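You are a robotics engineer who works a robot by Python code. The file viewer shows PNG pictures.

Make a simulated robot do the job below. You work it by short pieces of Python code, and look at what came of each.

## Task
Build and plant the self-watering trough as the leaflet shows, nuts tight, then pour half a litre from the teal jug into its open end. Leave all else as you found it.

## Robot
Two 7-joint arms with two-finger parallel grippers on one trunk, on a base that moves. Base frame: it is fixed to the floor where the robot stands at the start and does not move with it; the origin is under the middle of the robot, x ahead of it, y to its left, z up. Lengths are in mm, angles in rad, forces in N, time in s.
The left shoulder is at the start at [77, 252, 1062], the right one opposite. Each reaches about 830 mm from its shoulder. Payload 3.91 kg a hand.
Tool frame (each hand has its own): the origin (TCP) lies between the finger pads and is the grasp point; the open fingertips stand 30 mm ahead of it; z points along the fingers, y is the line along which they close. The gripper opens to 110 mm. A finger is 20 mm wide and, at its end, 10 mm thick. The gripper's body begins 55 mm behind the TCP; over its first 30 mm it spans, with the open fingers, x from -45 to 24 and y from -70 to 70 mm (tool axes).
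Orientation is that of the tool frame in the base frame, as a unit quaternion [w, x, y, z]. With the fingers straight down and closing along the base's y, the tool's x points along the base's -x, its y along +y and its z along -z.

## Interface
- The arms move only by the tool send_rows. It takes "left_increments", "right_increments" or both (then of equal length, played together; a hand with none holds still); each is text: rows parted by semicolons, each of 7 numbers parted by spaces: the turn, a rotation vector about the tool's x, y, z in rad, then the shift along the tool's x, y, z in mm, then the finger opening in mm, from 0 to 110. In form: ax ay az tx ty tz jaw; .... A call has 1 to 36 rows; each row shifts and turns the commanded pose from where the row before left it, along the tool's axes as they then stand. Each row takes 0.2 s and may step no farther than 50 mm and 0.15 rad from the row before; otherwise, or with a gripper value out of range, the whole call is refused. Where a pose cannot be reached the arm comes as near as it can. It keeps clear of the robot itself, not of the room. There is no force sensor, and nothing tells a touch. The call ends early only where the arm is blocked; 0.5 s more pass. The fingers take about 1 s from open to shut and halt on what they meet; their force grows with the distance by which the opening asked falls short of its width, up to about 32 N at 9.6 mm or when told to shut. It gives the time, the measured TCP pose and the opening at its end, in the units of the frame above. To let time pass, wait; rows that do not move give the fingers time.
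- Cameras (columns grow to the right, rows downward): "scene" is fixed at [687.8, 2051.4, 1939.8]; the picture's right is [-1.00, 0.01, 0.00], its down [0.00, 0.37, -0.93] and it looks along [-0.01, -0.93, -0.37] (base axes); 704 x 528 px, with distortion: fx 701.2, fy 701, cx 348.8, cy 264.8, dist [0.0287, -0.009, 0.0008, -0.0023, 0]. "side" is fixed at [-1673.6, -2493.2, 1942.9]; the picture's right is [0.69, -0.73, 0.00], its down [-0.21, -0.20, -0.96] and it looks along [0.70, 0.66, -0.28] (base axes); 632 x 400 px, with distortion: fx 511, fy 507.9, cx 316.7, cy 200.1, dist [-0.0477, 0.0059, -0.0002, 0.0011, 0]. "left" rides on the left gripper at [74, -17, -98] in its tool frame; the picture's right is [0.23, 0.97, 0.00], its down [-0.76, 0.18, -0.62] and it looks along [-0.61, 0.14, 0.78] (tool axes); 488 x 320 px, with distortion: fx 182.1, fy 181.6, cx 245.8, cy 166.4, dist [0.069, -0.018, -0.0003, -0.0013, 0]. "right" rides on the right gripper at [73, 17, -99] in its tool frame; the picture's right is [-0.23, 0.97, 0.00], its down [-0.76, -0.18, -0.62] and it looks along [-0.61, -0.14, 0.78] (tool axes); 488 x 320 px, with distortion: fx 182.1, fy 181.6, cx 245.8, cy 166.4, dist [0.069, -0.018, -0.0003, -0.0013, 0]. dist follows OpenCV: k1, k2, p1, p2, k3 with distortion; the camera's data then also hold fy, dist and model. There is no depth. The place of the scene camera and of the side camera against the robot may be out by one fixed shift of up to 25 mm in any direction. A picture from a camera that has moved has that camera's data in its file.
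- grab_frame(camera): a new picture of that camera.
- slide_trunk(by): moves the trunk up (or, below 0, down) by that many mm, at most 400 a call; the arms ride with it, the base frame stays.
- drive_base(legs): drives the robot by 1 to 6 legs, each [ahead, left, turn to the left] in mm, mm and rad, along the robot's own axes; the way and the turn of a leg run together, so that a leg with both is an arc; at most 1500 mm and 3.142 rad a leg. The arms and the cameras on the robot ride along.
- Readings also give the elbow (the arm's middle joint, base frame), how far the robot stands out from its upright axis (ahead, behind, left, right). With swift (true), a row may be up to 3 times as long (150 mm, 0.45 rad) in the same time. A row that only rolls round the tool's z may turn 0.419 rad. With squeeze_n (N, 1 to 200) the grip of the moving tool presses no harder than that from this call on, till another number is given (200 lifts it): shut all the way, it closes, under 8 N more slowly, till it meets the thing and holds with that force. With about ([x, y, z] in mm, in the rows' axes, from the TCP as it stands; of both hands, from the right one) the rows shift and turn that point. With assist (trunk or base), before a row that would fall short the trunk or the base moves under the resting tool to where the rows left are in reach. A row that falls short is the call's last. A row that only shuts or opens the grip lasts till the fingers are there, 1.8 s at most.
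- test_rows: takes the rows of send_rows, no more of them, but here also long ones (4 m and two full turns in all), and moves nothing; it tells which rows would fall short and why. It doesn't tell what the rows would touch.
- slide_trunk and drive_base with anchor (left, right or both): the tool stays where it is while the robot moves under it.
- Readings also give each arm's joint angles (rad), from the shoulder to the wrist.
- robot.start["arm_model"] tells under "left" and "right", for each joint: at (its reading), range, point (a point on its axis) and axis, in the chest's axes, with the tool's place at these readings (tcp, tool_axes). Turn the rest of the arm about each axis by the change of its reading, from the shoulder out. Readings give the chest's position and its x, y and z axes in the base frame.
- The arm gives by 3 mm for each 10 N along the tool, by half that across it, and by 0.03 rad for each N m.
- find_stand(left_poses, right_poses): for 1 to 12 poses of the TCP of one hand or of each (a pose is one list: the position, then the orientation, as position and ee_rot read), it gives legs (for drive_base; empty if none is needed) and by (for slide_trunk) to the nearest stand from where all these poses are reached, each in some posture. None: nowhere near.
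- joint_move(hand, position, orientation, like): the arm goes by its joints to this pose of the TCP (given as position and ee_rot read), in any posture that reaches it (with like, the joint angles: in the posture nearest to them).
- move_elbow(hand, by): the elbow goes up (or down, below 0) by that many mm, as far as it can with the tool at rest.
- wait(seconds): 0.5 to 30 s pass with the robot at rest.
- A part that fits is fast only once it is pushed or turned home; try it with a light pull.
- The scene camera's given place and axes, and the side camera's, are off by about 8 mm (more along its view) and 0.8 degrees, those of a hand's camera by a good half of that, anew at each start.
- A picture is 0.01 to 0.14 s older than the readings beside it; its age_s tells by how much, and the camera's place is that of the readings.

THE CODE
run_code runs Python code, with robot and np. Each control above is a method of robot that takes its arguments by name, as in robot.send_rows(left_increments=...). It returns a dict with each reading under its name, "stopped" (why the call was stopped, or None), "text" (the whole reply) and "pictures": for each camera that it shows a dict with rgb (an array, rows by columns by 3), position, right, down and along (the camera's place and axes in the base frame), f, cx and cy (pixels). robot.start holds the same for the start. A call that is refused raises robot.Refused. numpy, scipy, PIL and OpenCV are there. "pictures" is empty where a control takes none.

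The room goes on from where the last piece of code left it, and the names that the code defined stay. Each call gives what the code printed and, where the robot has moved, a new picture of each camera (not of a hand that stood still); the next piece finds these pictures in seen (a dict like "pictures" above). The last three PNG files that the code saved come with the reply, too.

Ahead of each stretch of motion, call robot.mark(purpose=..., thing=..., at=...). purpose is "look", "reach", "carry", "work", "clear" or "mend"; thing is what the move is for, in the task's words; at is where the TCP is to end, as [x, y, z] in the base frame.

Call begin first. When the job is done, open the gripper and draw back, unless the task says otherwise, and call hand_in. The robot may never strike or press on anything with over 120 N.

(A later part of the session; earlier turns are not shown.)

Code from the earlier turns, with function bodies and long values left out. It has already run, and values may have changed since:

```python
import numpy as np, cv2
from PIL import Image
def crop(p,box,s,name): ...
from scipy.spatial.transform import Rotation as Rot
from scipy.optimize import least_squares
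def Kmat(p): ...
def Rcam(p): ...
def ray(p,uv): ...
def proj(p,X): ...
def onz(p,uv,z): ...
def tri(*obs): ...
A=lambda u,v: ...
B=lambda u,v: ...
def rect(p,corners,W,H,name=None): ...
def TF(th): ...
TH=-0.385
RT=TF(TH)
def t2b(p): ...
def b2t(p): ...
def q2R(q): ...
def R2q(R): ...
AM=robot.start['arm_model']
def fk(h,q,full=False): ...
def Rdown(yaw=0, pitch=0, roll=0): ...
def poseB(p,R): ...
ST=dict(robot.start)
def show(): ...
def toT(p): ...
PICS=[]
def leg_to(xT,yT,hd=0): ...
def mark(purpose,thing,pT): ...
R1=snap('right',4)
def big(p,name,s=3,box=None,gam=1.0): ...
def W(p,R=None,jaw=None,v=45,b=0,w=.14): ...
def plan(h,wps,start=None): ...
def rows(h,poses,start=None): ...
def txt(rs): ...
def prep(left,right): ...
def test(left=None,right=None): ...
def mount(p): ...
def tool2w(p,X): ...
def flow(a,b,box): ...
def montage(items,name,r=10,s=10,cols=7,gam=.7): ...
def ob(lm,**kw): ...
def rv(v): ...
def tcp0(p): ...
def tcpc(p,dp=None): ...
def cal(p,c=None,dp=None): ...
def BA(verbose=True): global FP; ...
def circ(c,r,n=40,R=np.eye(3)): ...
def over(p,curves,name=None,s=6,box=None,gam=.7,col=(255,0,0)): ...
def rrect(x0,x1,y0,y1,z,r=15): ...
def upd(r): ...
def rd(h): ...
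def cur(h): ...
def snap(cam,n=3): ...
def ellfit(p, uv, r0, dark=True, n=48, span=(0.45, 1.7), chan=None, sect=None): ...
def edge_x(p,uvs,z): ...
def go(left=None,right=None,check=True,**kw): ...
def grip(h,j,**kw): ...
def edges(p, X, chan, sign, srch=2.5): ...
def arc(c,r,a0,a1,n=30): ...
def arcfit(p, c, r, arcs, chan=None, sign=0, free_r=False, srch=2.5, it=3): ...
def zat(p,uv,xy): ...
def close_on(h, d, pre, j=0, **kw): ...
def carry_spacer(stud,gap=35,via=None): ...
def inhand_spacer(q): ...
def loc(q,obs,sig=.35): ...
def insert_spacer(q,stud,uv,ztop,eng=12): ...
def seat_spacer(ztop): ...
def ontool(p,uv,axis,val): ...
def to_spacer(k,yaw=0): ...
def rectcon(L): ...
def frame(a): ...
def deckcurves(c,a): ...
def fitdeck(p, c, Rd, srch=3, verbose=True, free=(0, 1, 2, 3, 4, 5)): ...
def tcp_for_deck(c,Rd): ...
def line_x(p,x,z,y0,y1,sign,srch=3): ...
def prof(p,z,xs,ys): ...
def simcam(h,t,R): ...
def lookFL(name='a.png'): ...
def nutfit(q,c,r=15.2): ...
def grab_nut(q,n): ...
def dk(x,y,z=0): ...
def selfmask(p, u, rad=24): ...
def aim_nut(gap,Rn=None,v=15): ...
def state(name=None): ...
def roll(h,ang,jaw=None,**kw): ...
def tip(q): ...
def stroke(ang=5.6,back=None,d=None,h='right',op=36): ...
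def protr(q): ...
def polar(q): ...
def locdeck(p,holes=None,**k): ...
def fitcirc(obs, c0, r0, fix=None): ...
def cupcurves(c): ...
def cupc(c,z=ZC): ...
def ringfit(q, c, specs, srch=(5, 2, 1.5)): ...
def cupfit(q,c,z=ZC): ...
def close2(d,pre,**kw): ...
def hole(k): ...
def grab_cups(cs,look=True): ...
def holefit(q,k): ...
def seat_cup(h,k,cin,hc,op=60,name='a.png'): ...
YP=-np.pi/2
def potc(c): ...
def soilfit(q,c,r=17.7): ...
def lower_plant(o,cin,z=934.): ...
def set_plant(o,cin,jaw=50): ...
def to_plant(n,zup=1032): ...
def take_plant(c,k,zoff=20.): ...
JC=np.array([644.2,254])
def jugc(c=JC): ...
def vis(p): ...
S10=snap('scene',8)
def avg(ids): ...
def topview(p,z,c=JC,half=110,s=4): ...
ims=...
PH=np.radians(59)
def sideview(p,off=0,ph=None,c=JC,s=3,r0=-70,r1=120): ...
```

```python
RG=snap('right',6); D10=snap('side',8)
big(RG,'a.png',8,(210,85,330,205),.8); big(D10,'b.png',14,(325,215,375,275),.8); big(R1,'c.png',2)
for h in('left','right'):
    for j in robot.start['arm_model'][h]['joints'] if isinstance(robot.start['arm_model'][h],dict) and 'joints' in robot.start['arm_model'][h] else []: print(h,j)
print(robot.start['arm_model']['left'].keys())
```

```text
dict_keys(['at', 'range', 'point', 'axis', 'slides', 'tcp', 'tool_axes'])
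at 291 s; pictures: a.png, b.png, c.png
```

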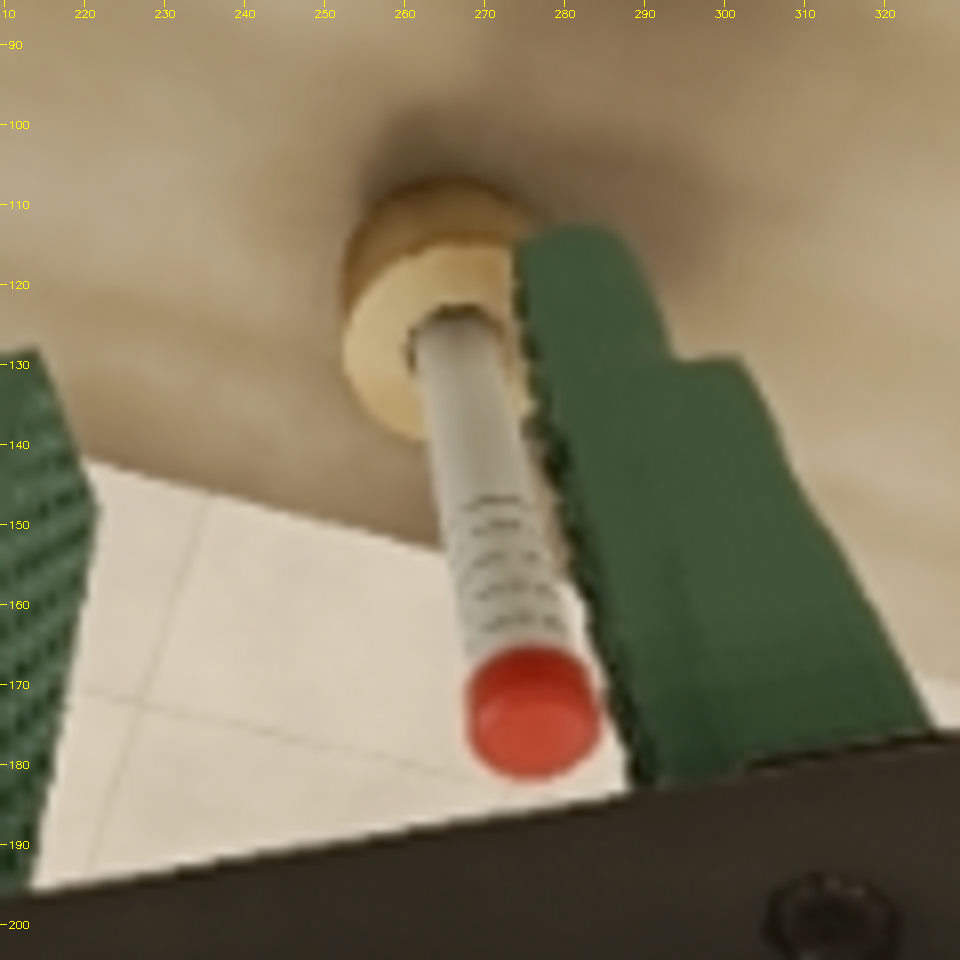

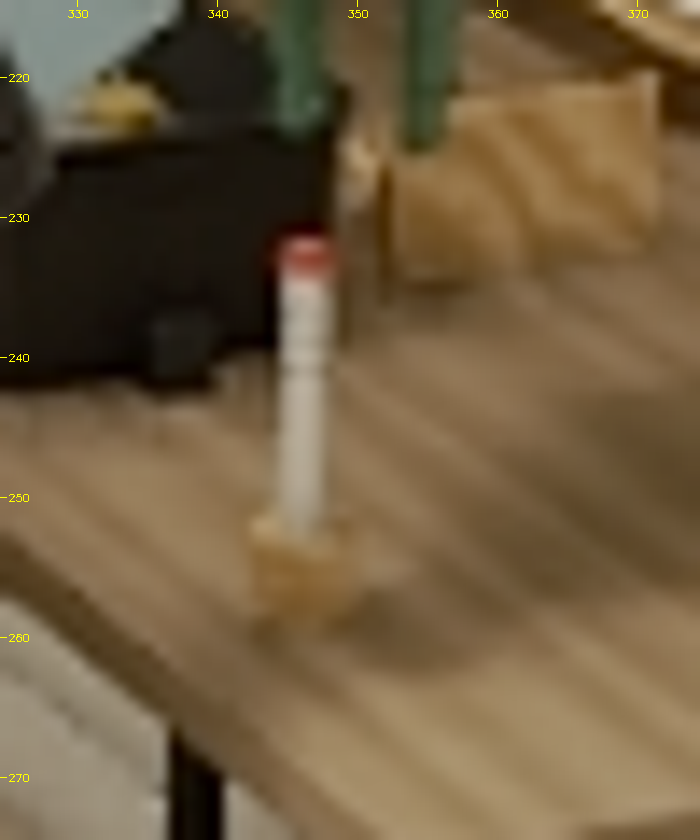

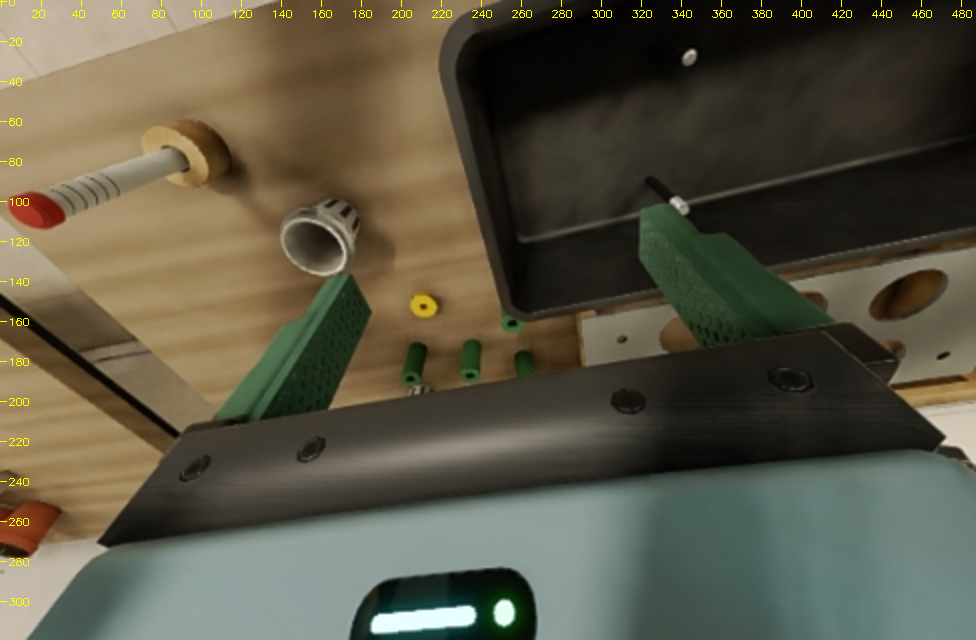

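```python
big(R1,'c.png',9,(0,50,125,125),.8)
for p in PICS:
    if p['cam']=='right':
        u=proj(cal(p),[[610,-640,972],[610,-640,850]])
        if ((u[:,0]>10)&(u[:,0]<478)&(u[:,1]>5)&(u[:,1]<200)).all(): print(p['id'],cal(p)['position'].round(),u.round().tolist())
print(tri((cal(RG),(275.7,175.5)),(cal(R1),(15.5,104.5))),tri((cal(RG),(266.3,127.5)),(cal(R1),(88,77.5))))
print(AM['left']['range'],AM['right']['range']); print(ST.keys())
```

```text
5 [ 589. -377. 1176.] [[13.0, 106.0], [89.0, 78.0]]
7 [ 588. -379. 1176.] [[15.0, 107.0], [90.0, 79.0]]
115 [ 727. -565. 1124.] [[278.0, 176.0], [267.0, 127.0]]
157 [ 726. -566. 1124.] [[278.0, 176.0], [267.0, 127.0]]
(array([ 608.9, -638.3,  970. ]), [0.2, 0.2]) (array([ 608.8, -639. ,  851. ]), [0.1, 0.1])
[[-1.15192, 2.96706], [-0.40143, 2.56563], [-2.56563, 2.56563], [0.03491, 2.51327], [-2.86234, 2.86234], [-2.00713, 2.00713], [-3.00197, 3.00197]] [[-1.15192, 2.96706], [-0.40143, 2.56563], [-2.56563, 2.56563], [0.03491, 2.51327], [-2.86234, 2.86234], [-2.00713, 2.00713], [-3.00197, 3.00197]]
dict_keys(['stopped', 'text', 'time_s', 'left_position', 'left_ee_rot', 'left_opening', 'left_joint angles', 'left_elbow', 'right_position', 'right_ee_rot', 'right_opening', 'right_joint angles', 'right_elbow', 'trunk travel left (down, up)', 'robot x, y, heading', 'stands out', 'chest position', 'chest axes', 'pictures', 'arm_model', "left joints allow a turn about the tool's z of", "right joints allow a turn about the tool's z of", 'left hand out of reach, approached as far as the arm can'])
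at 291 s; pictures: c.png
```

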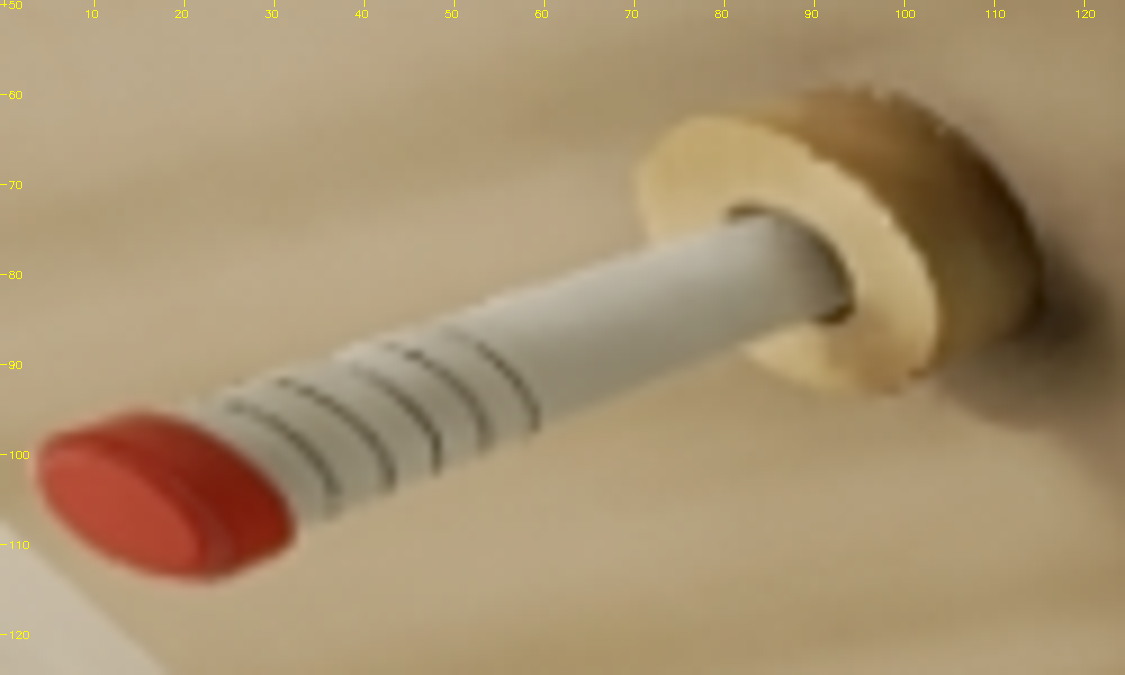

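```python
GT,e=tri((cal(RG),(275.7,175.7)),(cal(R1),(13.2,106.5))); print(GT,e)
GH=np.array([608.8,-639,851.])
def gaugec(top,L=148,u=np.array([0,0,1.])): return [circ(top,8.5),circ(top-u*10,8.5),circ(top-u*60,7.2),circ(top-u*L,7.2)]
cv_=gaugec(GT)[:3]+[circ(GH,20),circ(GH,8.5),circ(GH,7.2),circ(GH-[0,0,31],20)]
over(R1,cv_,'a.png',9,(0,50,125,125)); over(RG,cv_,'b.png',9,(230,95,320,195))
print(ST['chest position'],ST['chest axes'],ST['trunk travel left (down, up)'],ST['stands out'])
print(AM['left']['point'],AM['left']['axis'],AM['left']['tcp'])
```

```text
[ 610.2 -637.6  973.1] [0.6, 0.6]
[276.7, -236.2, 1074.3] [[0.7849, -0.3167, -0.5325], [0.3742, 0.9274, 0.0], [0.4938, -0.1993, 0.8464]] [-325.0, 189.0] [472.0, 311.0, 309.0, 648.0]
[[20.0, 182.0, 0.0], [20.0, 252.0, 0.0], [59.2, 314.9, 66.9], [153.8, 439.2, 242.4], [162.7, 359.1, 306.3], [155.9, 167.1, 388.1], [185.2, 167.0, 341.5]] [[0.0, -1.0, 0.0], [-0.8627, 0.0, 0.5057], [-0.3926, -0.6303, -0.6697], [0.9139, -0.186, -0.3607], [0.0326, 0.9196, -0.3916], [-0.8298, -0.1935, -0.5234], [-0.5338, 0.0015, 0.8456]] [257.3, 166.8, 227.4]
at 291 s; pictures: a.png, b.png
```

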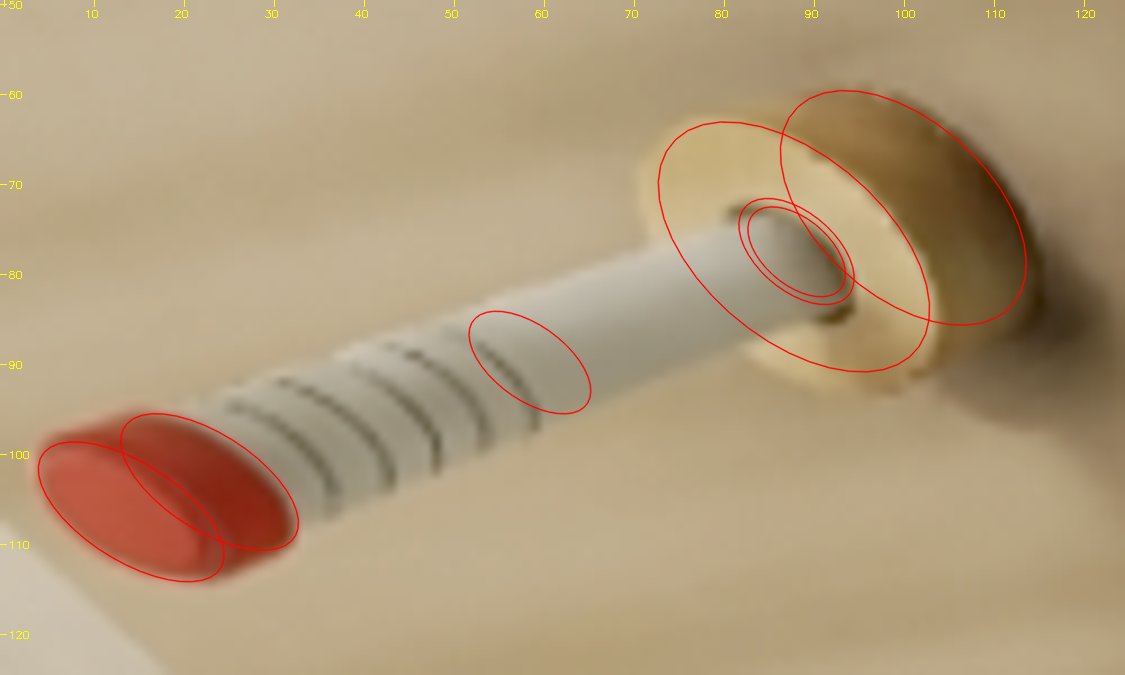

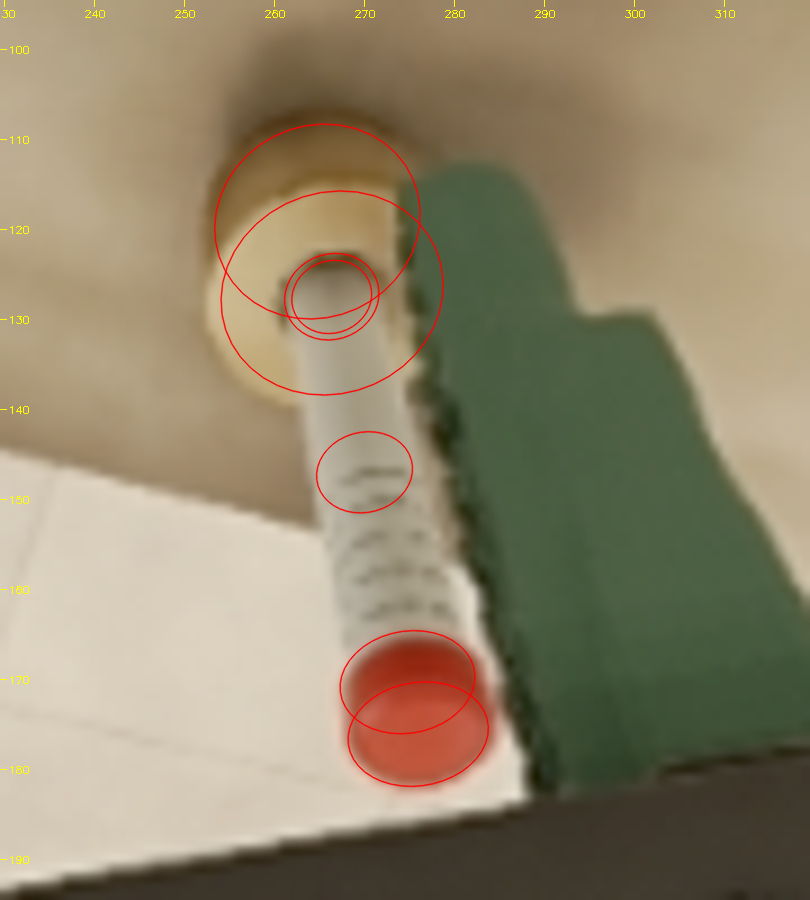

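```python
GHOLE=dk(0,-144.4); print(GHOLE)
for yaw in(-2.6,-2.2):
  for pit in(-.5,):
    Rg=Rdown(yaw); 
    Rt=Rot.from_rotvec(np.array([0,-1,0])*0.5).as_matrix()@Rg
    print(yaw,Rt[:,2].round(2))
    test(right=[W([GT[0],GT[1],1015],Rg),W([GT[0],GT[1],975],Rg),W([GT[0],GT[1],1015],Rg,b=5),W([650,-500,1090],Rt,b=30),W([665,-360,1090],Rt,b=20),W([GHOLE[0],GHOLE[1],1055],Rg),W([GHOLE[0],GHOLE[1],975],Rg)])
    test(right=[W([GT[0],GT[1],1015],Rg),W([GT[0],GT[1],975],Rg),W([GT[0],GT[1],1015],Rg,b=5),W([670,-470,1105],Rg,b=30),W([670,-360,1105],Rg,b=20),W([GHOLE[0],GHOLE[1],1055],Rg),W([GHOLE[0],GHOLE[1],975],Rg)])
```

```text
[ 670.71 -265.79  888.5 ]
-2.6 [ 0.48  0.   -0.88]
17 rows: right hand would fall short: row 14, 15 (row 14: the arm would meet the other arm; short by 14.0 mm and 0.07 rad; the last pose is in reach with the trunk moved by 50.0 mm; with assist the robot looks for a place from which the rows are in reach)
16 rows: right hand would fall short: row 14, 15, 16 (row 14: the arm would meet the other arm; short by 33.0 mm and 0.0 rad; the last pose is in reach with the trunk moved by 50.0 mm; with assist the robot looks for a place from which the rows are in reach)
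-2.2 [ 0.48  0.   -0.88]
18 rows: right hand would fall short: row 15, 16, 17 (row 15: the arm would meet the other arm; short by 10.0 mm and 0.052 rad; the last pose is in reach with the trunk moved by 50.0 mm; with assist the robot looks for a place from which the rows are in reach)
17 rows: right hand would fall short: row 15 (row 15: the arm would meet the other arm; short by 38.0 mm and 0.0 rad; the last pose is in reach with the trunk moved by 50.0 mm; with assist the robot looks for a place from which the rows are in reach)
at 291 s; pictures: scene, side
```

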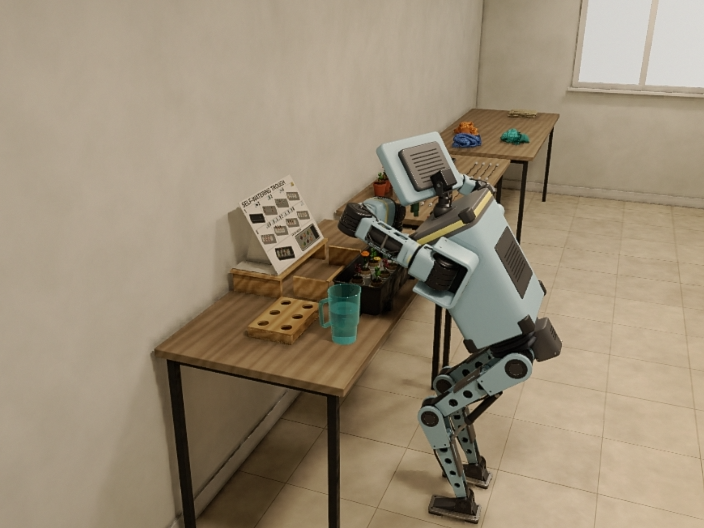

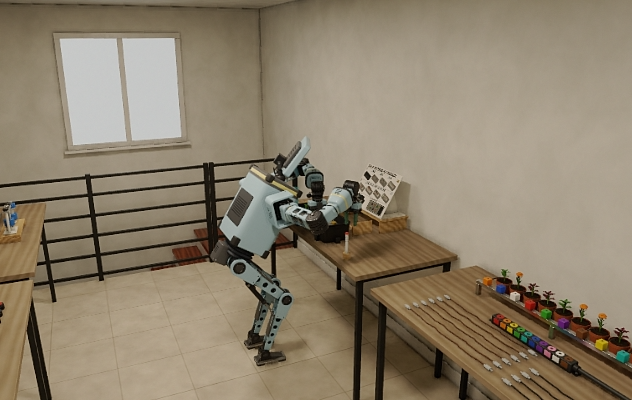

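```python
def Rz(a): return Rot.from_euler('z',a).as_matrix()
x_,y_,a_=ST['robot x, y, heading']; B0=b2t([x_,y_,0]); H0=a_-TH
CHR=Rz(-H0)@RT.T@np.array(ST['chest axes']).T; CHP=Rz(-H0)@(b2t(ST['chest position'])-B0)
print(CHR.round(2),CHP)
def chest(base): return np.r_[base[:2],0]+Rz(base[2])@CHP, Rz(base[2])@CHR
def fkT(h,q,base):
    c,C=chest(base); p,R,pts,ax=fk(h,q,True); return c+C@p,C@R,c+pts@C.T
p,R,pts=fkT('left',ST['left_joint angles'],[*B0[:2],H0]); print(p,rd('left')[0],pts.round(),b2t(ST['left_elbow']))
def ik(h,p,R,base,q0,wq=.02,qref=None):
    rg=np.array(AM[h]['range']); qref=q0 if qref is None else qref
    def f(q):
        P_,R_,_=fkT(h,q,base); return np.r_[(P_-p)/100,Rot.from_matrix(R_@R.T).as_rotvec()*2,wq*(q-qref)]
    s=least_squares(f,np.clip(q0,rg[:,0]+1e-3,rg[:,1]-1e-3),bounds=(rg[:,0],rg[:,1])); q=s.x
    return q,np.linalg.norm(s.fun[:6]),np.minimum(q-rg[:,0],rg[:,1]-q).min()
def Rside(psi,pitch=0,roll=0):
    # fingers toward heading psi, tipped down by pitch, camera up; roll>0 lowers the right side
    return Rz(psi)@Rot.from_euler('x',roll).as_matrix()@Rot.from_euler('y',pitch).as_matrix()@np.array([[0,0,1.],[0,-1,0],[1,0,0]])
print(Rside(0),np.linalg.det(Rside(0)))
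PS=PH-np.pi/2
rng=np.random.default_rng(0)
def sols(h,p,R,base,n=14):
    rg=np.array(AM[h]['range']); out=[]
    for i in range(n):
        q0=rg[:,0]+rng.random(7)*(rg[:,1]-rg[:,0]); q,e,m=ik(h,p,R,base,q0,.005,rg.mean(1))
        if e<.01 and not any(np.abs(q-o[0]).max()<.3 for o in out): out.append((q,m,fkT(h,q,base)[2][3]))
    return out
for base in([288,-114,0],[150,-50,0],[150,60,0]):
    print(base)
    for q,m,el in sols('left',np.r_[JC,921],Rside(PS),base): print('  ',q.round(2),round(m,2),el.round())
```

```text
[[ 0.85 -0.    0.53]
 [ 0.    1.    0.  ]
 [-0.53  0.    0.85]] [  56.89   -0.95 1074.3 ]
[ 632.82 -206.88  935.72] [ 632.63 -205.88  934.9 ] [[ 362.   67. 1064.]
 [ 362.  137. 1064.]
 [ 454.  133. 1101.]
 [ 671.   94. 1183.]
 [ 677.   -8. 1171.]
 [ 633. -206. 1126.]
 [ 633. -207. 1071.]] [ 670.35   95.66 1182.9 ]
[[ 0.  0.  1.]
 [ 0. -1.  0.]
 [ 1.  0.  0.]] 1.0
[288, -114, 0]
   [ 2.61  2.35 -2.36  2.41 -0.47  0.34 -1.65] 0.1 [176. 389. 944.]
   [ 0.7   2.02 -1.17  2.41  1.36  1.01  2.97] 0.04 [ 354.  449. 1185.]
   [-0.27  0.58  0.75  2.41 -1.04  0.56 -1.12] 0.1 [178. 337. 868.]
   [ 0.61  2.04 -1.11  2.42 -1.76 -1.05 -0.19] 0.1 [ 366.  446. 1192.]
   [-0.19  0.51  0.76  2.41  2.01 -0.65  2.1 ] 0.1 [184. 318. 845.]
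[150, -50, 0]
   [ 0.42  0.51  0.28  2.25  1.31 -0.69  2.59] 0.27 [210. 370. 775.]
   [ 0.3   1.28 -0.09  2.25 -1.04 -0.15 -0.97] 0.27 [225. 519. 960.]
   [ 0.29  1.24 -0.06  2.25  2.24  0.12  2.02] 0.27 [221. 515. 950.]
   [ 0.33  0.84  0.14  2.25 -1.86  0.33 -0.35] 0.27 [200. 452. 844.]
   [-0.29  1.73  0.27  2.25  1.82  0.6   2.66] 0.27 [ 286.  529. 1082.]
   [-0.22  1.79  0.17  2.25 -1.32 -0.66 -0.45] 0.27 [ 297.  525. 1097.]
[150, 60, 0]
   [-0.55  2.23  0.42  2.37 -0.89 -1.09 -0.72] 0.15 [ 425.  568. 1134.]
   [ 0.51  0.37 -0.04  2.37 -2.39  0.68 -0.21] 0.15 [236. 432. 752.]
   [ 0.53 -0.03  0.17  2.37  0.88 -1.01  2.53] 0.15 [243. 306. 730.]
   [ 0.88  1.09 -0.71  2.37  2.76  0.47  1.37] 0.1 [296. 598. 909.]
   [ 1.01  1.15 -0.87  2.37 -0.5  -0.51 -1.61] 0.15 [306. 606. 931.]
at 291 s; pictures: none, as the robot has not moved
```

```python
def tlong(h,poses,jaw=60):
    p,R=cur(h); rows=[]
    for P_,R_ in poses:
        P_=np.array(P_,float); rows.append([*Rot.from_matrix(R.T@R_).as_rotvec(),*(R.T@(P_-p)),jaw]); p,R=P_,R_
    r=robot.test_rows(**{h+'_increments':txt(rows)}); print(r['text']); return r
def asnow(p,R,base):
    # pose in T with robot at 'base' -> same relative pose with the robot where it stands now
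    x_,y_,a_=ST['robot x, y, heading']; b=b2t([x_,y_,0]); M=Rz(a_-TH-base[2])
    return b+M@(np.array(p,float)-np.r_[base[:2],0]),M@R
def pourpose(lip,psi,th,pitch=0):
    R=Rside(psi,pitch,th); Rj=Rz(psi)@Rot.from_euler('x',th).as_matrix()
    return np.array(lip,float)-Rj@np.array([0,-60,77.]),R
A=[128,-114,0]; Bs=[150,-740,np.radians(20)]; psi=np.radians(70)
t=cur('left')[0]; fw=np.array([np.cos(PS),np.sin(PS),0]); G=np.r_[JC,921]
seq=[([t[0],t[1],1045],Rdown(YP)),([690,60,1085],Rside(-.9,.8)),([688,324,1085],Rside(PS)),asnow(G-135*fw,Rside(PS),A),asnow(G,Rside(PS),A),asnow(G+[0,0,60],Rside(PS),A)]
seq+=[asnow(*pourpose([540,-320,1075],psi,0),Bs),asnow(*pourpose([625,-345,1030],psi,.7),Bs),asnow(*pourpose([625,-345,985],psi,1.4),Bs)]
for p,R in seq: print(p.round() if hasattr(p,'round') else p,R[:,2].round(2))
r=tlong('left',seq); print({k:v for k,v in r.items() if k not in('pictures','text')})
print(onz(cal(D10),(369,291),820),onz(cal(D10),(355,282),820),onz(cal(D10),(457,256),820))
```

```text
[np.float64(632.2026514509494), np.float64(-205.99925851606676), 1045] [ 0.  0. -1.]
[690, 60, 1085] [ 0.43 -0.55 -0.72]
[688, 324, 1085] [ 0.86 -0.52  0.  ]
[690. 322. 921.] [ 0.86 -0.52  0.  ]
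[806. 253. 921.] [ 0.86 -0.52  0.  ]
[806. 253. 981.] [ 0.86 -0.52  0.  ]
[753. 185. 998.] [0.65 0.76 0.  ]
[ 797.  155. 1010.] [0.65 0.76 0.  ]
[ 805.  149. 1031.] [0.65 0.76 0.  ]
left hand would fall short: row 2, 3, 4, 5, 6, 7, 8 (row 2: the arm would meet the robot's body; short by 147.0 mm and 1.344 rad; another posture of the arm reaches the last pose; with assist the robot looks for a place from which the rows are in reach)
{'stopped': None, 'left hand would fall short': "row 2, 3, 4, 5, 6, 7, 8 (row 2: the arm would meet the robot's body; short by 147.0 mm and 1.344 rad; another posture of the arm reaches the last pose; with assist the robot looks for a place from which the rows are in reach)"}
[  521.66 -1048.08   820.  ] [ 508.08 -933.5   820.  ] [1184.8  -877.51  820.  ]
at 291 s; pictures: scene, side
```

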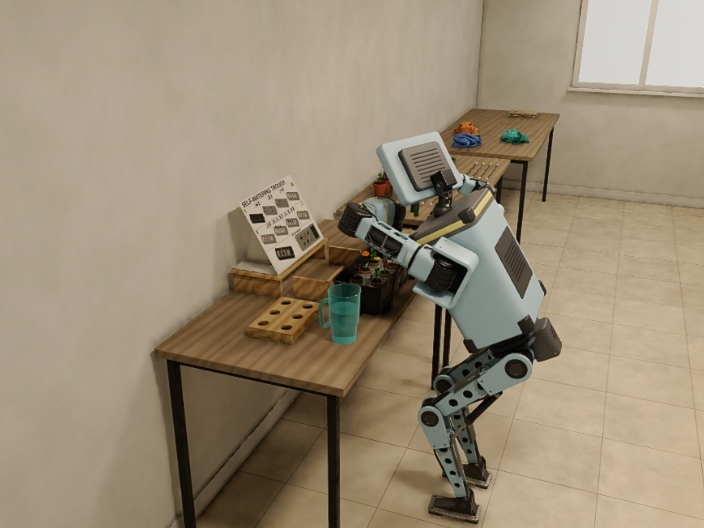

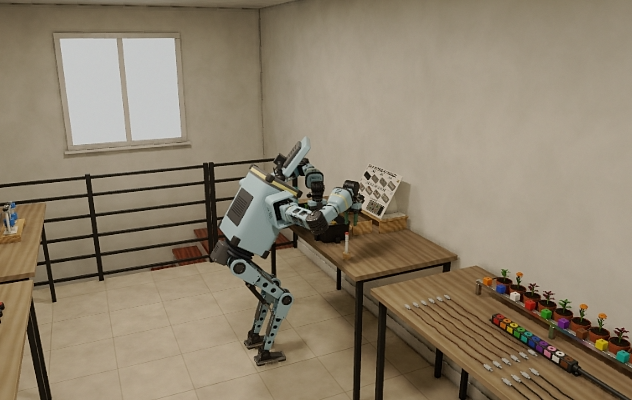

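```python
def interp(poses,n=6):
    out=[]
    for (p0,R0,b0),(p1,R1,b1) in zip(poses[:-1],poses[1:]):
        pa,Ra=asnow(p0,R0,b0); pb,Rb=asnow(p1,R1,b1); w=Rot.from_matrix(Ra.T@Rb).as_rotvec()
        out+=[(pa+(pb-pa)*k/n,Ra@rv(w*k/n),k==n) for k in range(1,n+1)]
    return out
NOW=[*B0[:2],H0]
jp=[(G-135*fw,Rside(PS),A),(G,Rside(PS),A),(G+[0,0,70],Rside(PS),A),(*pourpose([540,-320,1075],psi,0),Bs),(*pourpose([625,-345,1030],psi,.7),Bs),(*pourpose([625,-345,985],psi,1.4),Bs)]
for q0 in([0.3,1.,0,2.2,-1.8,.3,-.3],[0.3,1.,0,2.2,1.3,-.3,2.6],[0.6,1.4,-.6,2.2,-.5,-.6,-1.6]):
    q,e,m=ik('left',*asnow(*jp[0]),NOW,np.array(q0),.01); print('start',q.round(2),round(e,3),fkT('left',q,NOW)[2][3].round())
    for p,R,pr in interp(jp):
        q,e,m=ik('left',p,R,NOW,q,.01)
        if pr: print('    ',q.round(2),round(e,3),round(m,2),fkT('left',q,NOW)[2][3].round())
print(ST['left_joint angles'])
```

```text
start [-0.92  1.13  1.03  2.15 -2.67 -0.49  0.74] 0.0 [ 243.  448. 1037.]
     [-0.39  1.58  0.48  2.06 -1.8  -0.42  0.  ] 0.0 0.45 [ 390.  470. 1051.]
     [-0.38  1.47  0.74  2.14 -2.06 -0.14  0.32] 0.0 0.37 [ 362.  470. 1037.]
     [ 0.46 -0.4   0.3   2.46 -2.86  0.34 -0.69] 1.274 0.0 [360.  15. 753.]
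     [ 0.57 -0.4   0.21  2.27 -2.86  0.14 -1.51] 1.398 0.0 [394.  13. 755.]
     [ 0.63 -0.4   0.21  2.27 -2.86  0.17 -2.24] 1.458 0.0 [411.  13. 757.]
start [-1.15  1.19  1.11  2.29  1.29  0.48  3.  ] 0.414 [ 261.  456. 1065.]
     [-0.76  1.58  0.85  2.09  1.47  0.41  3.  ] 0.067 0.0 [ 390.  470. 1050.]
     [-1.06  1.5   1.37  2.17  1.57  0.2   3.  ] 0.073 0.0 [ 367.  471. 1057.]
     [-1.15  2.08  1.4   2.49  2.86  2.01  1.67] 0.736 0.0 [ 545.  414. 1032.]
     [-1.15  2.25  1.46  2.31  2.86  2.01  0.92] 0.728 0.0 [ 591.  378. 1027.]
     [-1.15  2.28  1.53  2.28  2.86  2.01  0.15] 0.727 0.0 [ 599.  370. 1028.]
start [ 0.38  2.1  -0.9   2.15 -1.78 -1.18  0.07] 0.0 [ 406.  437. 1204.]
     [-0.01  1.84 -0.08  2.06 -1.6  -0.7  -0.07] 0.0 0.45 [ 433.  459. 1120.]
     [ 0.32  2.   -0.31  2.14 -1.51 -0.69  0.03] 0.0 0.37 [ 420.  443. 1184.]
     [-0.3   2.57  0.66  2.45  0.74 -2.01 -0.63] 0.404 0.0 [ 596.  303. 1234.]
     [-0.42  2.57  0.82  2.29  0.66 -2.01 -1.5 ] 0.43 0.0 [ 614.  300. 1210.]
     [-0.39  2.57  0.87  2.27  0.68 -2.01 -2.26] 0.414 0.0 [ 611.  300. 1216.]
[2.512, -0.04, -1.698, 1.815, 1.911, -1.349, 0.22]
at 291 s; pictures: none, as the robot has not moved
```

```python
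def iks(h,p,R,base,q0,sw):
    rg=np.array(AM[h]['range']); sg=1 if h=='left' else -1
    def f(q):
        P_,R_,pts=fkT(h,q,base); s,e,w=pts[1],pts[3],pts[5]; u=(w-s)/np.linalg.norm(w-s)
        dn=np.array([0,0,-1.]); dn-=u*(dn@u); dn/=np.linalg.norm(dn); ou=sg*np.cross(u,dn); v=e-s
        return np.r_[(P_-p)/100,Rot.from_matrix(R_@R.T).as_rotvec()*2,.1*(np.arctan2(v@ou,v@dn)-sw),.001*(q-q0)]
    s=least_squares(f,np.clip(q0,rg[:,0]+1e-3,rg[:,1]-1e-3),bounds=(rg[:,0],rg[:,1])); q=s.x
    return q,np.linalg.norm(s.fun[:6]),np.minimum(q-rg[:,0],rg[:,1]-q).min()
A=[110,-160,0]; Bs=[84,-860,np.radians(15)]; psi=np.radians(62)
jp=[(G-135*fw,Rside(PS),A),(G,Rside(PS),A),(G+[0,0,70],Rside(PS),A),(*pourpose([560,-320,1075],psi,0),Bs),(*pourpose([625,-340,1030],psi,.7),Bs),(*pourpose([625,-340,985],psi,1.4),Bs)]
for sw in(.4,.8,1.2,1.6):
  for q0 in([0.3,1.,0,2.2,-1.8,.3,-.3],[0.3,1.,0,2.2,-.3,-.5,-1.6],[0.3,1.,0,2.2,1.3,-.3,2.6]):
    q,e,m=iks('left',*asnow(*jp[0]),NOW,np.array(q0),sw); print(sw,'start',q.round(2),round(e,3),fkT('left',q,NOW)[2][3].round())
    for p,R,pr in interp(jp,8):
        q,e,m=iks('left',p,R,NOW,q,sw)
        if pr: print('       ',q.round(2),round(e,3),round(m,2),fkT('left',q,NOW)[2][3].round())
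```

```text
0.4 start [-0.79  1.15  0.98  1.97 -2.86 -0.58  0.97] 0.007 [ 255.  451. 1022.]
        [ 0.24  1.32  0.07  1.9  -2.86 -0.28  0.96] 0.008 0.0 [364. 460. 978.]
        [-0.11  1.44  0.53  1.98 -2.86 -0.23  1.13] 0.008 0.0 [ 363.  469. 1024.]
        [ 1.06 -0.4   0.73  2.11 -2.86  0.52 -0.87] 0.731 0.0 [531.  26. 798.]
        [ 1.13 -0.4   0.71  2.   -2.86  0.43 -1.62] 0.791 0.0 [549.  25. 810.]
        [ 1.17 -0.4   0.7   1.99 -2.86  0.44 -2.35] 0.851 0.0 [560.  25. 819.]
0.4 start [ 0.42  0.42  0.9   1.97 -1.34  1.26 -0.94] 0.0 [338. 295. 770.]
        [ 0.63  0.47  0.5   1.9  -1.56  0.99 -0.86] 0.0 0.61 [406. 301. 776.]
        [ 0.72  0.56  0.5   1.98 -1.63  1.03 -0.63] 0.0 0.54 [431. 326. 797.]
        [ 1.06 -0.4   0.73  2.11 -2.86  0.52 -0.87] 0.731 0.0 [531.  26. 798.]
        [ 1.13 -0.4   0.71  2.   -2.86  0.43 -1.62] 0.791 0.0 [549.  25. 810.]
        [ 1.17 -0.4   0.7   1.99 -2.86  0.44 -2.35] 0.851 0.0 [560.  25. 819.]
0.4 start [ 0.42  0.42  0.9   1.97  1.8  -1.26  2.21] 0.0 [338. 295. 770.]
        [ 0.63  0.47  0.5   1.9   1.58 -0.99  2.28] 0.0 0.61 [406. 301. 776.]
        [ 0.72  0.56  0.5   1.98  1.52 -1.03  2.51] 0.0 0.49 [431. 326. 797.]
        [ 1.09 -0.4   0.49  2.15 -0.65 -0.75  3.  ] 0.091 0.0 [542.  20. 808.]
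        [ 1.03  0.17 -0.01  2.03 -0.8  -1.21  3.  ] 0.003 0.0 [537. 194. 785.]
        [ 1.12  0.36 -0.17  2.01 -0.72 -1.39  2.43] 0.0 0.5 [552. 250. 813.]
0.8 start [-0.79  1.15  0.98  1.97 -2.86 -0.58  0.97] 0.005 [ 255.  451. 1023.]
        [ 0.24  1.32  0.07  1.9  -2.86 -0.29  0.96] 0.005 0.0 [365. 460. 978.]
        [-0.12  1.44  0.53  1.98 -2.86 -0.23  1.13] 0.005 0.0 [ 363.  469. 1024.]
        [ 1.06 -0.4   0.73  2.11 -2.86  0.52 -0.87] 0.731 0.0 [531.  26. 798.]
        [ 1.12 -0.4   0.71  2.   -2.86  0.43 -1.62] 0.791 0.0 [549.  25. 810.]
        [ 1.17 -0.4   0.7   1.99 -2.86  0.44 -2.35] 0.851 0.0 [559.  25. 819.]
0.8 start [ 0.14  0.64  0.8   1.97 -1.07  0.93 -1.07] 0.0 [277. 352. 822.]
        [ 0.47  0.76  0.34  1.9  -1.3   0.66 -0.92] 0.0 0.61 [368. 373. 827.]
        [ 0.54  0.85  0.38  1.98 -1.41  0.68 -0.66] 0.0 0.54 [385. 395. 852.]
        [ 1.06 -0.4   0.73  2.11 -2.86  0.52 -0.87] 0.731 0.0 [531.  26. 798.]
        [ 1.12 -0.4   0.71  2.   -2.86  0.43 -1.62] 0.791 0.0 [549.  25. 810.]
        [ 1.17 -0.4   0.7   1.99 -2.86  0.44 -2.35] 0.851 0.0 [559.  25. 819.]
0.8 start [ 0.14  0.64  0.8   1.97  2.07 -0.93  2.07] 0.0 [277. 352. 822.]
        [ 0.47  0.76  0.34  1.9   1.84 -0.66  2.22] 0.0 0.61 [368. 373. 827.]
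        [ 0.54  0.85  0.38  1.98  1.74 -0.68  2.48] 0.0 0.52 [385. 395. 852.]
        [ 1.09 -0.4   0.48  2.15 -0.65 -0.75  3.  ] 0.091 0.0 [542.  20. 808.]
        [ 1.03  0.18 -0.01  2.03 -0.79 -1.21  3.  ] 0.007 0.0 [537. 195. 785.]
        [ 1.23  0.67 -0.47  2.01 -0.54 -1.6   2.71] 0.0 0.29 [550. 334. 870.]
1.2 start [-0.79  1.15  0.98  1.97 -2.86 -0.58  0.97] 0.003 [ 255.  451. 1023.]
        [ 0.24  1.32  0.07  1.9  -2.86 -0.29  0.96] 0.002 0.0 [365. 460. 979.]
        [-0.12  1.44  0.54  1.98 -2.86 -0.23  1.13] 0.002 0.0 [ 363.  469. 1025.]
        [ 1.06 -0.4   0.73  2.11 -2.86  0.52 -0.87] 0.731 0.0 [531.  26. 798.]
        [ 1.12 -0.4   0.71  2.   -2.86  0.43 -1.62] 0.791 0.0 [549.  25. 810.]
        [ 1.17 -0.4   0.7   1.99 -2.86  0.43 -2.35] 0.851 0.0 [559.  25. 819.]
1.2 start [-0.17  0.87  0.77  1.97 -0.64  0.67 -1.39] 0.0 [244. 404. 901.]
        [ 0.34  1.06  0.2   1.9  -0.77  0.36 -1.27] 0.0 0.61 [355. 430. 903.]
        [ 0.34  1.16  0.31  1.98 -0.98  0.36 -0.91] 0.0 0.54 [362. 445. 935.]
        [ 1.06 -0.4   0.73  2.11 -2.86  0.52 -0.87] 0.731 0.0 [531.  26. 798.]
        [ 1.12 -0.4   0.71  2.   -2.86  0.43 -1.62] 0.791 0.0 [549.  25. 810.]
        [ 1.17 -0.4   0.7   1.99 -2.86  0.43 -2.35] 0.851 0.0 [559.  25. 819.]
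1.2 start [-0.17  0.87  0.77  1.97  2.5  -0.67  1.75] 0.0 [244. 404. 900.]
        [ 0.34  1.06  0.19  1.9   2.37 -0.36  1.87] 0.0 0.49 [355. 430. 903.]
        [ 0.34  1.16  0.31  1.98  2.17 -0.36  2.23] 0.0 0.54 [362. 445. 935.]
        [ 1.09 -0.4   0.48  2.15 -0.65 -0.75  3.  ] 0.091 0.0 [542.  20. 808.]
        [ 1.03  0.18 -0.01  2.03 -0.79 -1.22  3.  ] 0.011 0.0 [537. 196. 785.]
        [ 1.5   0.91 -0.87  2.01 -0.33 -1.73  3.  ] 0.0 0.0 [553. 385. 946.]
1.6 start [-0.79  1.15  0.99  1.97 -2.86 -0.58  0.97] 0.001 [ 255.  451. 1023.]
        [ 0.23  1.37  0.05  1.9  -2.69 -0.3   0.81] 0.0 0.18 [368. 464. 992.]
        [-0.2   1.45  0.61  1.98 -2.78 -0.24  1.05] 0.0 0.08 [ 364.  470. 1031.]
        [ 1.96  1.14 -1.58  2.13 -0.13 -1.82 -1.46] 0.0 0.19 [ 526.  426. 1034.]
        [ 2.02  1.05 -1.6   2.02 -0.09 -1.8  -2.18] 0.0 0.21 [ 552.  411. 1041.]
        [ 2.09  1.02 -1.62  2.01 -0.04 -1.8  -2.9 ] 0.0 0.1 [ 560.  406. 1053.]
1.6 start [-0.59  1.09  0.89  1.97  0.03  0.56 -1.96] 0.0 [246. 442. 992.]
        [ 0.23  1.37  0.05  1.9   0.45  0.3  -2.33] 0.0 0.61 [368. 464. 992.]
        [-0.21  1.45  0.61  1.98  0.36  0.24 -2.09] 0.0 0.54 [ 364.  470. 1031.]
        [ 1.96  1.14 -1.58  2.13 -0.13 -1.82 -1.46] 0.0 0.19 [ 526.  426. 1034.]
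        [ 2.02  1.05 -1.6   2.02 -0.09 -1.8  -2.18] 0.0 0.21 [ 552.  411. 1041.]
        [ 2.09  1.02 -1.62  2.01 -0.04 -1.8  -2.9 ] 0.0 0.1 [ 560.  406. 1053.]
1.6 start [-0.39  1.    0.81  1.97  2.86 -0.58  1.45] 0.001 [241. 428. 953.]
        [ 0.28  1.2   0.13  1.9   2.86 -0.29  1.45] 0.001 0.0 [358. 449. 943.]
        [ 0.13  1.34  0.37  1.98  2.86 -0.23  1.63] 0.001 0.0 [360. 464. 993.]
        [-1.15  2.    1.43  2.13  2.86  1.81  1.74] 0.264 0.0 [ 524.  428. 1036.]
        [-1.15  2.09  1.47  2.02  2.86  1.79  1.01] 0.309 0.0 [ 549.  412. 1034.]
        [-1.15  2.11  1.53  2.    2.86  1.8   0.25] 0.337 0.0 [ 557.  407. 1034.]
at 291 s; pictures: none, as the robot has not moved
```

```python
A=[110,-130,0]; Bs=[170,-900,np.radians(35)]; psi=np.radians(55)
jp=[(G-135*fw,Rside(PS),A),(G,Rside(PS),A),(G+[0,0,70],Rside(PS),A),(*pourpose([580,-335,1075],psi,0),Bs),(*pourpose([628,-337,1030],psi,.7),Bs),(*pourpose([628,-337,985],psi,1.3),Bs)]
for sw,q0 in((.3,[.4,.4,.9,2,-1.3,1.2,-.9]),(.7,[.4,.4,.9,2,-1.3,1.2,-.9]),(1.1,[.4,.4,.9,2,-1.3,1.2,-.9]),(1.5,[-0.59,1.09,0.89,1.97,0.03,0.56,-1.96]),(.7,[.4,.4,.9,2,1.8,-1.2,2.2])):
    q,e,m=iks('left',*asnow(*jp[0]),NOW,np.array(q0),sw); print(sw,'start',q.round(2),round(e,3),fkT('left',q,NOW)[2][3].round())
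    for p,R,pr in interp(jp,8):
        q,e,m=iks('left',p,R,NOW,q,sw)
        if pr: print('       ',q.round(2),round(e,3),round(m,2),fkT('left',q,NOW)[2][3].round())
# what the controller makes of a rows path
t=cur('left')[0]
for name,mid in(('a',[([720,120,1075],Rside(np.pi/2,np.pi/2)),([740,280,1085],Rside(.9,1.0)),([720,320,1085],Rside(.2,.4))]),
                ('b',[([720,120,1075],Rside(1.0,1.3)),([740,280,1085],Rside(.2,.8))]),
                ('c',[([720,120,1075],Rside(1.2,1.2,.3)),([740,280,1085],Rside(.6,.3,.5))])):
    print(name); tlong('left',[([t[0],t[1],1045],Rdown(YP))]+mid+[([706,324,1085],Rside(PS))]+[asnow(*j) for j in jp])
```

```text
0.3 start [ 0.46  0.32  0.89  2.07 -1.43  1.3  -0.88] 0.0 [350. 265. 755.]
        [ 0.65  0.37  0.49  1.97 -1.68  1.03 -0.81] 0.0 0.54 [415. 271. 762.]
        [ 0.76  0.46  0.49  2.05 -1.75  1.08 -0.58] 0.0 0.46 [445. 297. 782.]
        [ 1.01 -0.4   0.4   1.99 -2.86  0.63 -0.74] 0.588 0.0 [521.  18. 795.]
        [ 1.1  -0.4   0.44  1.89 -2.86  0.61 -1.48] 0.591 0.0 [545.  19. 811.]
        [ 1.12 -0.4   0.43  1.89 -2.86  0.62 -2.08] 0.629 0.0 [550.  19. 814.]
0.7 start [ 0.19  0.55  0.78  2.07 -1.21  0.96 -0.98] 0.0 [283. 328. 801.]
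        [ 0.5   0.67  0.32  1.97 -1.48  0.68 -0.81] 0.0 0.54 [375. 350. 806.]
        [ 0.6   0.76  0.35  2.05 -1.58  0.73 -0.54] 0.0 0.46 [398. 374. 830.]
        [ 1.01 -0.4   0.4   1.99 -2.86  0.63 -0.74] 0.588 0.0 [521.  18. 795.]
        [ 1.1  -0.4   0.44  1.89 -2.86  0.61 -1.48] 0.591 0.0 [545.  19. 811.]
        [ 1.12 -0.4   0.43  1.89 -2.86  0.62 -2.08] 0.629 0.0 [550.  19. 814.]
1.1 start [-0.09  0.79  0.74  2.07 -0.84  0.65 -1.23] 0.0 [244. 387. 875.]
        [ 0.39  0.98  0.17  1.97 -1.1   0.35 -1.  ] 0.0 0.54 [359. 416. 879.]
        [ 0.44  1.07  0.25  2.05 -1.33  0.38 -0.61] 0.0 0.46 [371. 433. 909.]
        [ 1.01 -0.4   0.4   1.99 -2.86  0.63 -0.74] 0.588 0.0 [521.  18. 795.]
        [ 1.1  -0.4   0.43  1.89 -2.86  0.61 -1.48] 0.591 0.0 [545.  19. 811.]
        [ 1.12 -0.4   0.43  1.89 -2.86  0.62 -2.08] 0.629 0.0 [550.  19. 814.]
1.5 start [-0.47  1.03  0.81  2.07 -0.15  0.48 -1.82] 0.0 [240. 433. 967.]
        [ 0.33  1.3  -0.02  1.97  0.33  0.19 -2.26] 0.0 0.54 [370. 457. 969.]
        [ 0.18  1.39  0.27  2.05  0.02  0.12 -1.79] 0.0 0.46 [ 369.  466. 1006.]
        [ 1.89  0.86 -1.48  2.01 -0.18 -1.49 -1.55] 0.0 0.51 [ 595.  370. 1010.]
        [ 1.93  0.83 -1.48  1.91 -0.15 -1.42 -2.26] 0.0 0.59 [ 603.  364. 1017.]
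        [ 1.96  0.82 -1.48  1.91 -0.12 -1.43 -2.88] 0.0 0.12 [ 607.  360. 1024.]
0.7 start [ 0.19  0.55  0.78  2.07  1.94 -0.96  2.16] 0.0 [283. 328. 801.]
        [ 0.5   0.67  0.32  1.97  1.67 -0.69  2.34] 0.0 0.54 [375. 350. 806.]
        [ 0.6   0.76  0.35  2.05  1.56 -0.73  2.6 ] 0.0 0.4 [398. 374. 830.]
        [ 1.04 -0.4   0.2   2.01 -0.45 -0.77  3.  ] 0.013 0.0 [529.  13. 803.]
        [ 1.13  0.18 -0.23  1.91 -0.5  -1.06  3.  ] 0.004 0.0 [563. 189. 802.]
        [ 1.3   0.48 -0.55  1.91 -0.41 -1.25  2.74] 0.0 0.26 [584. 276. 856.]
a
left hand would fall short: row 5, 6, 9, 10, 11 (row 5: joint 7 at its end (1 is at the shoulder); short by 5.0 mm and 0.279 rad; another posture of the arm reaches the last pose; with assist the robot looks for a place from which the rows are in reach)
b
left hand would fall short: row 4, 5, 6, 8, 9, 10 (row 4: joint 7 at its end (1 is at the shoulder); short by 15.0 mm and 0.314 rad; another posture of the arm reaches the last pose; with assist the robot looks for a place from which the rows are in reach)
c
left hand would fall short: row 3, 4, 5, 6, 7, 8 (row 3: joint 1, 6 at its end (1 is at the shoulder); short by 90.0 mm and 0.698 rad; another posture of the arm reaches the last pose; with assist the robot looks for a place from which the rows are in reach)
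at 291 s; pictures: scene, side
```

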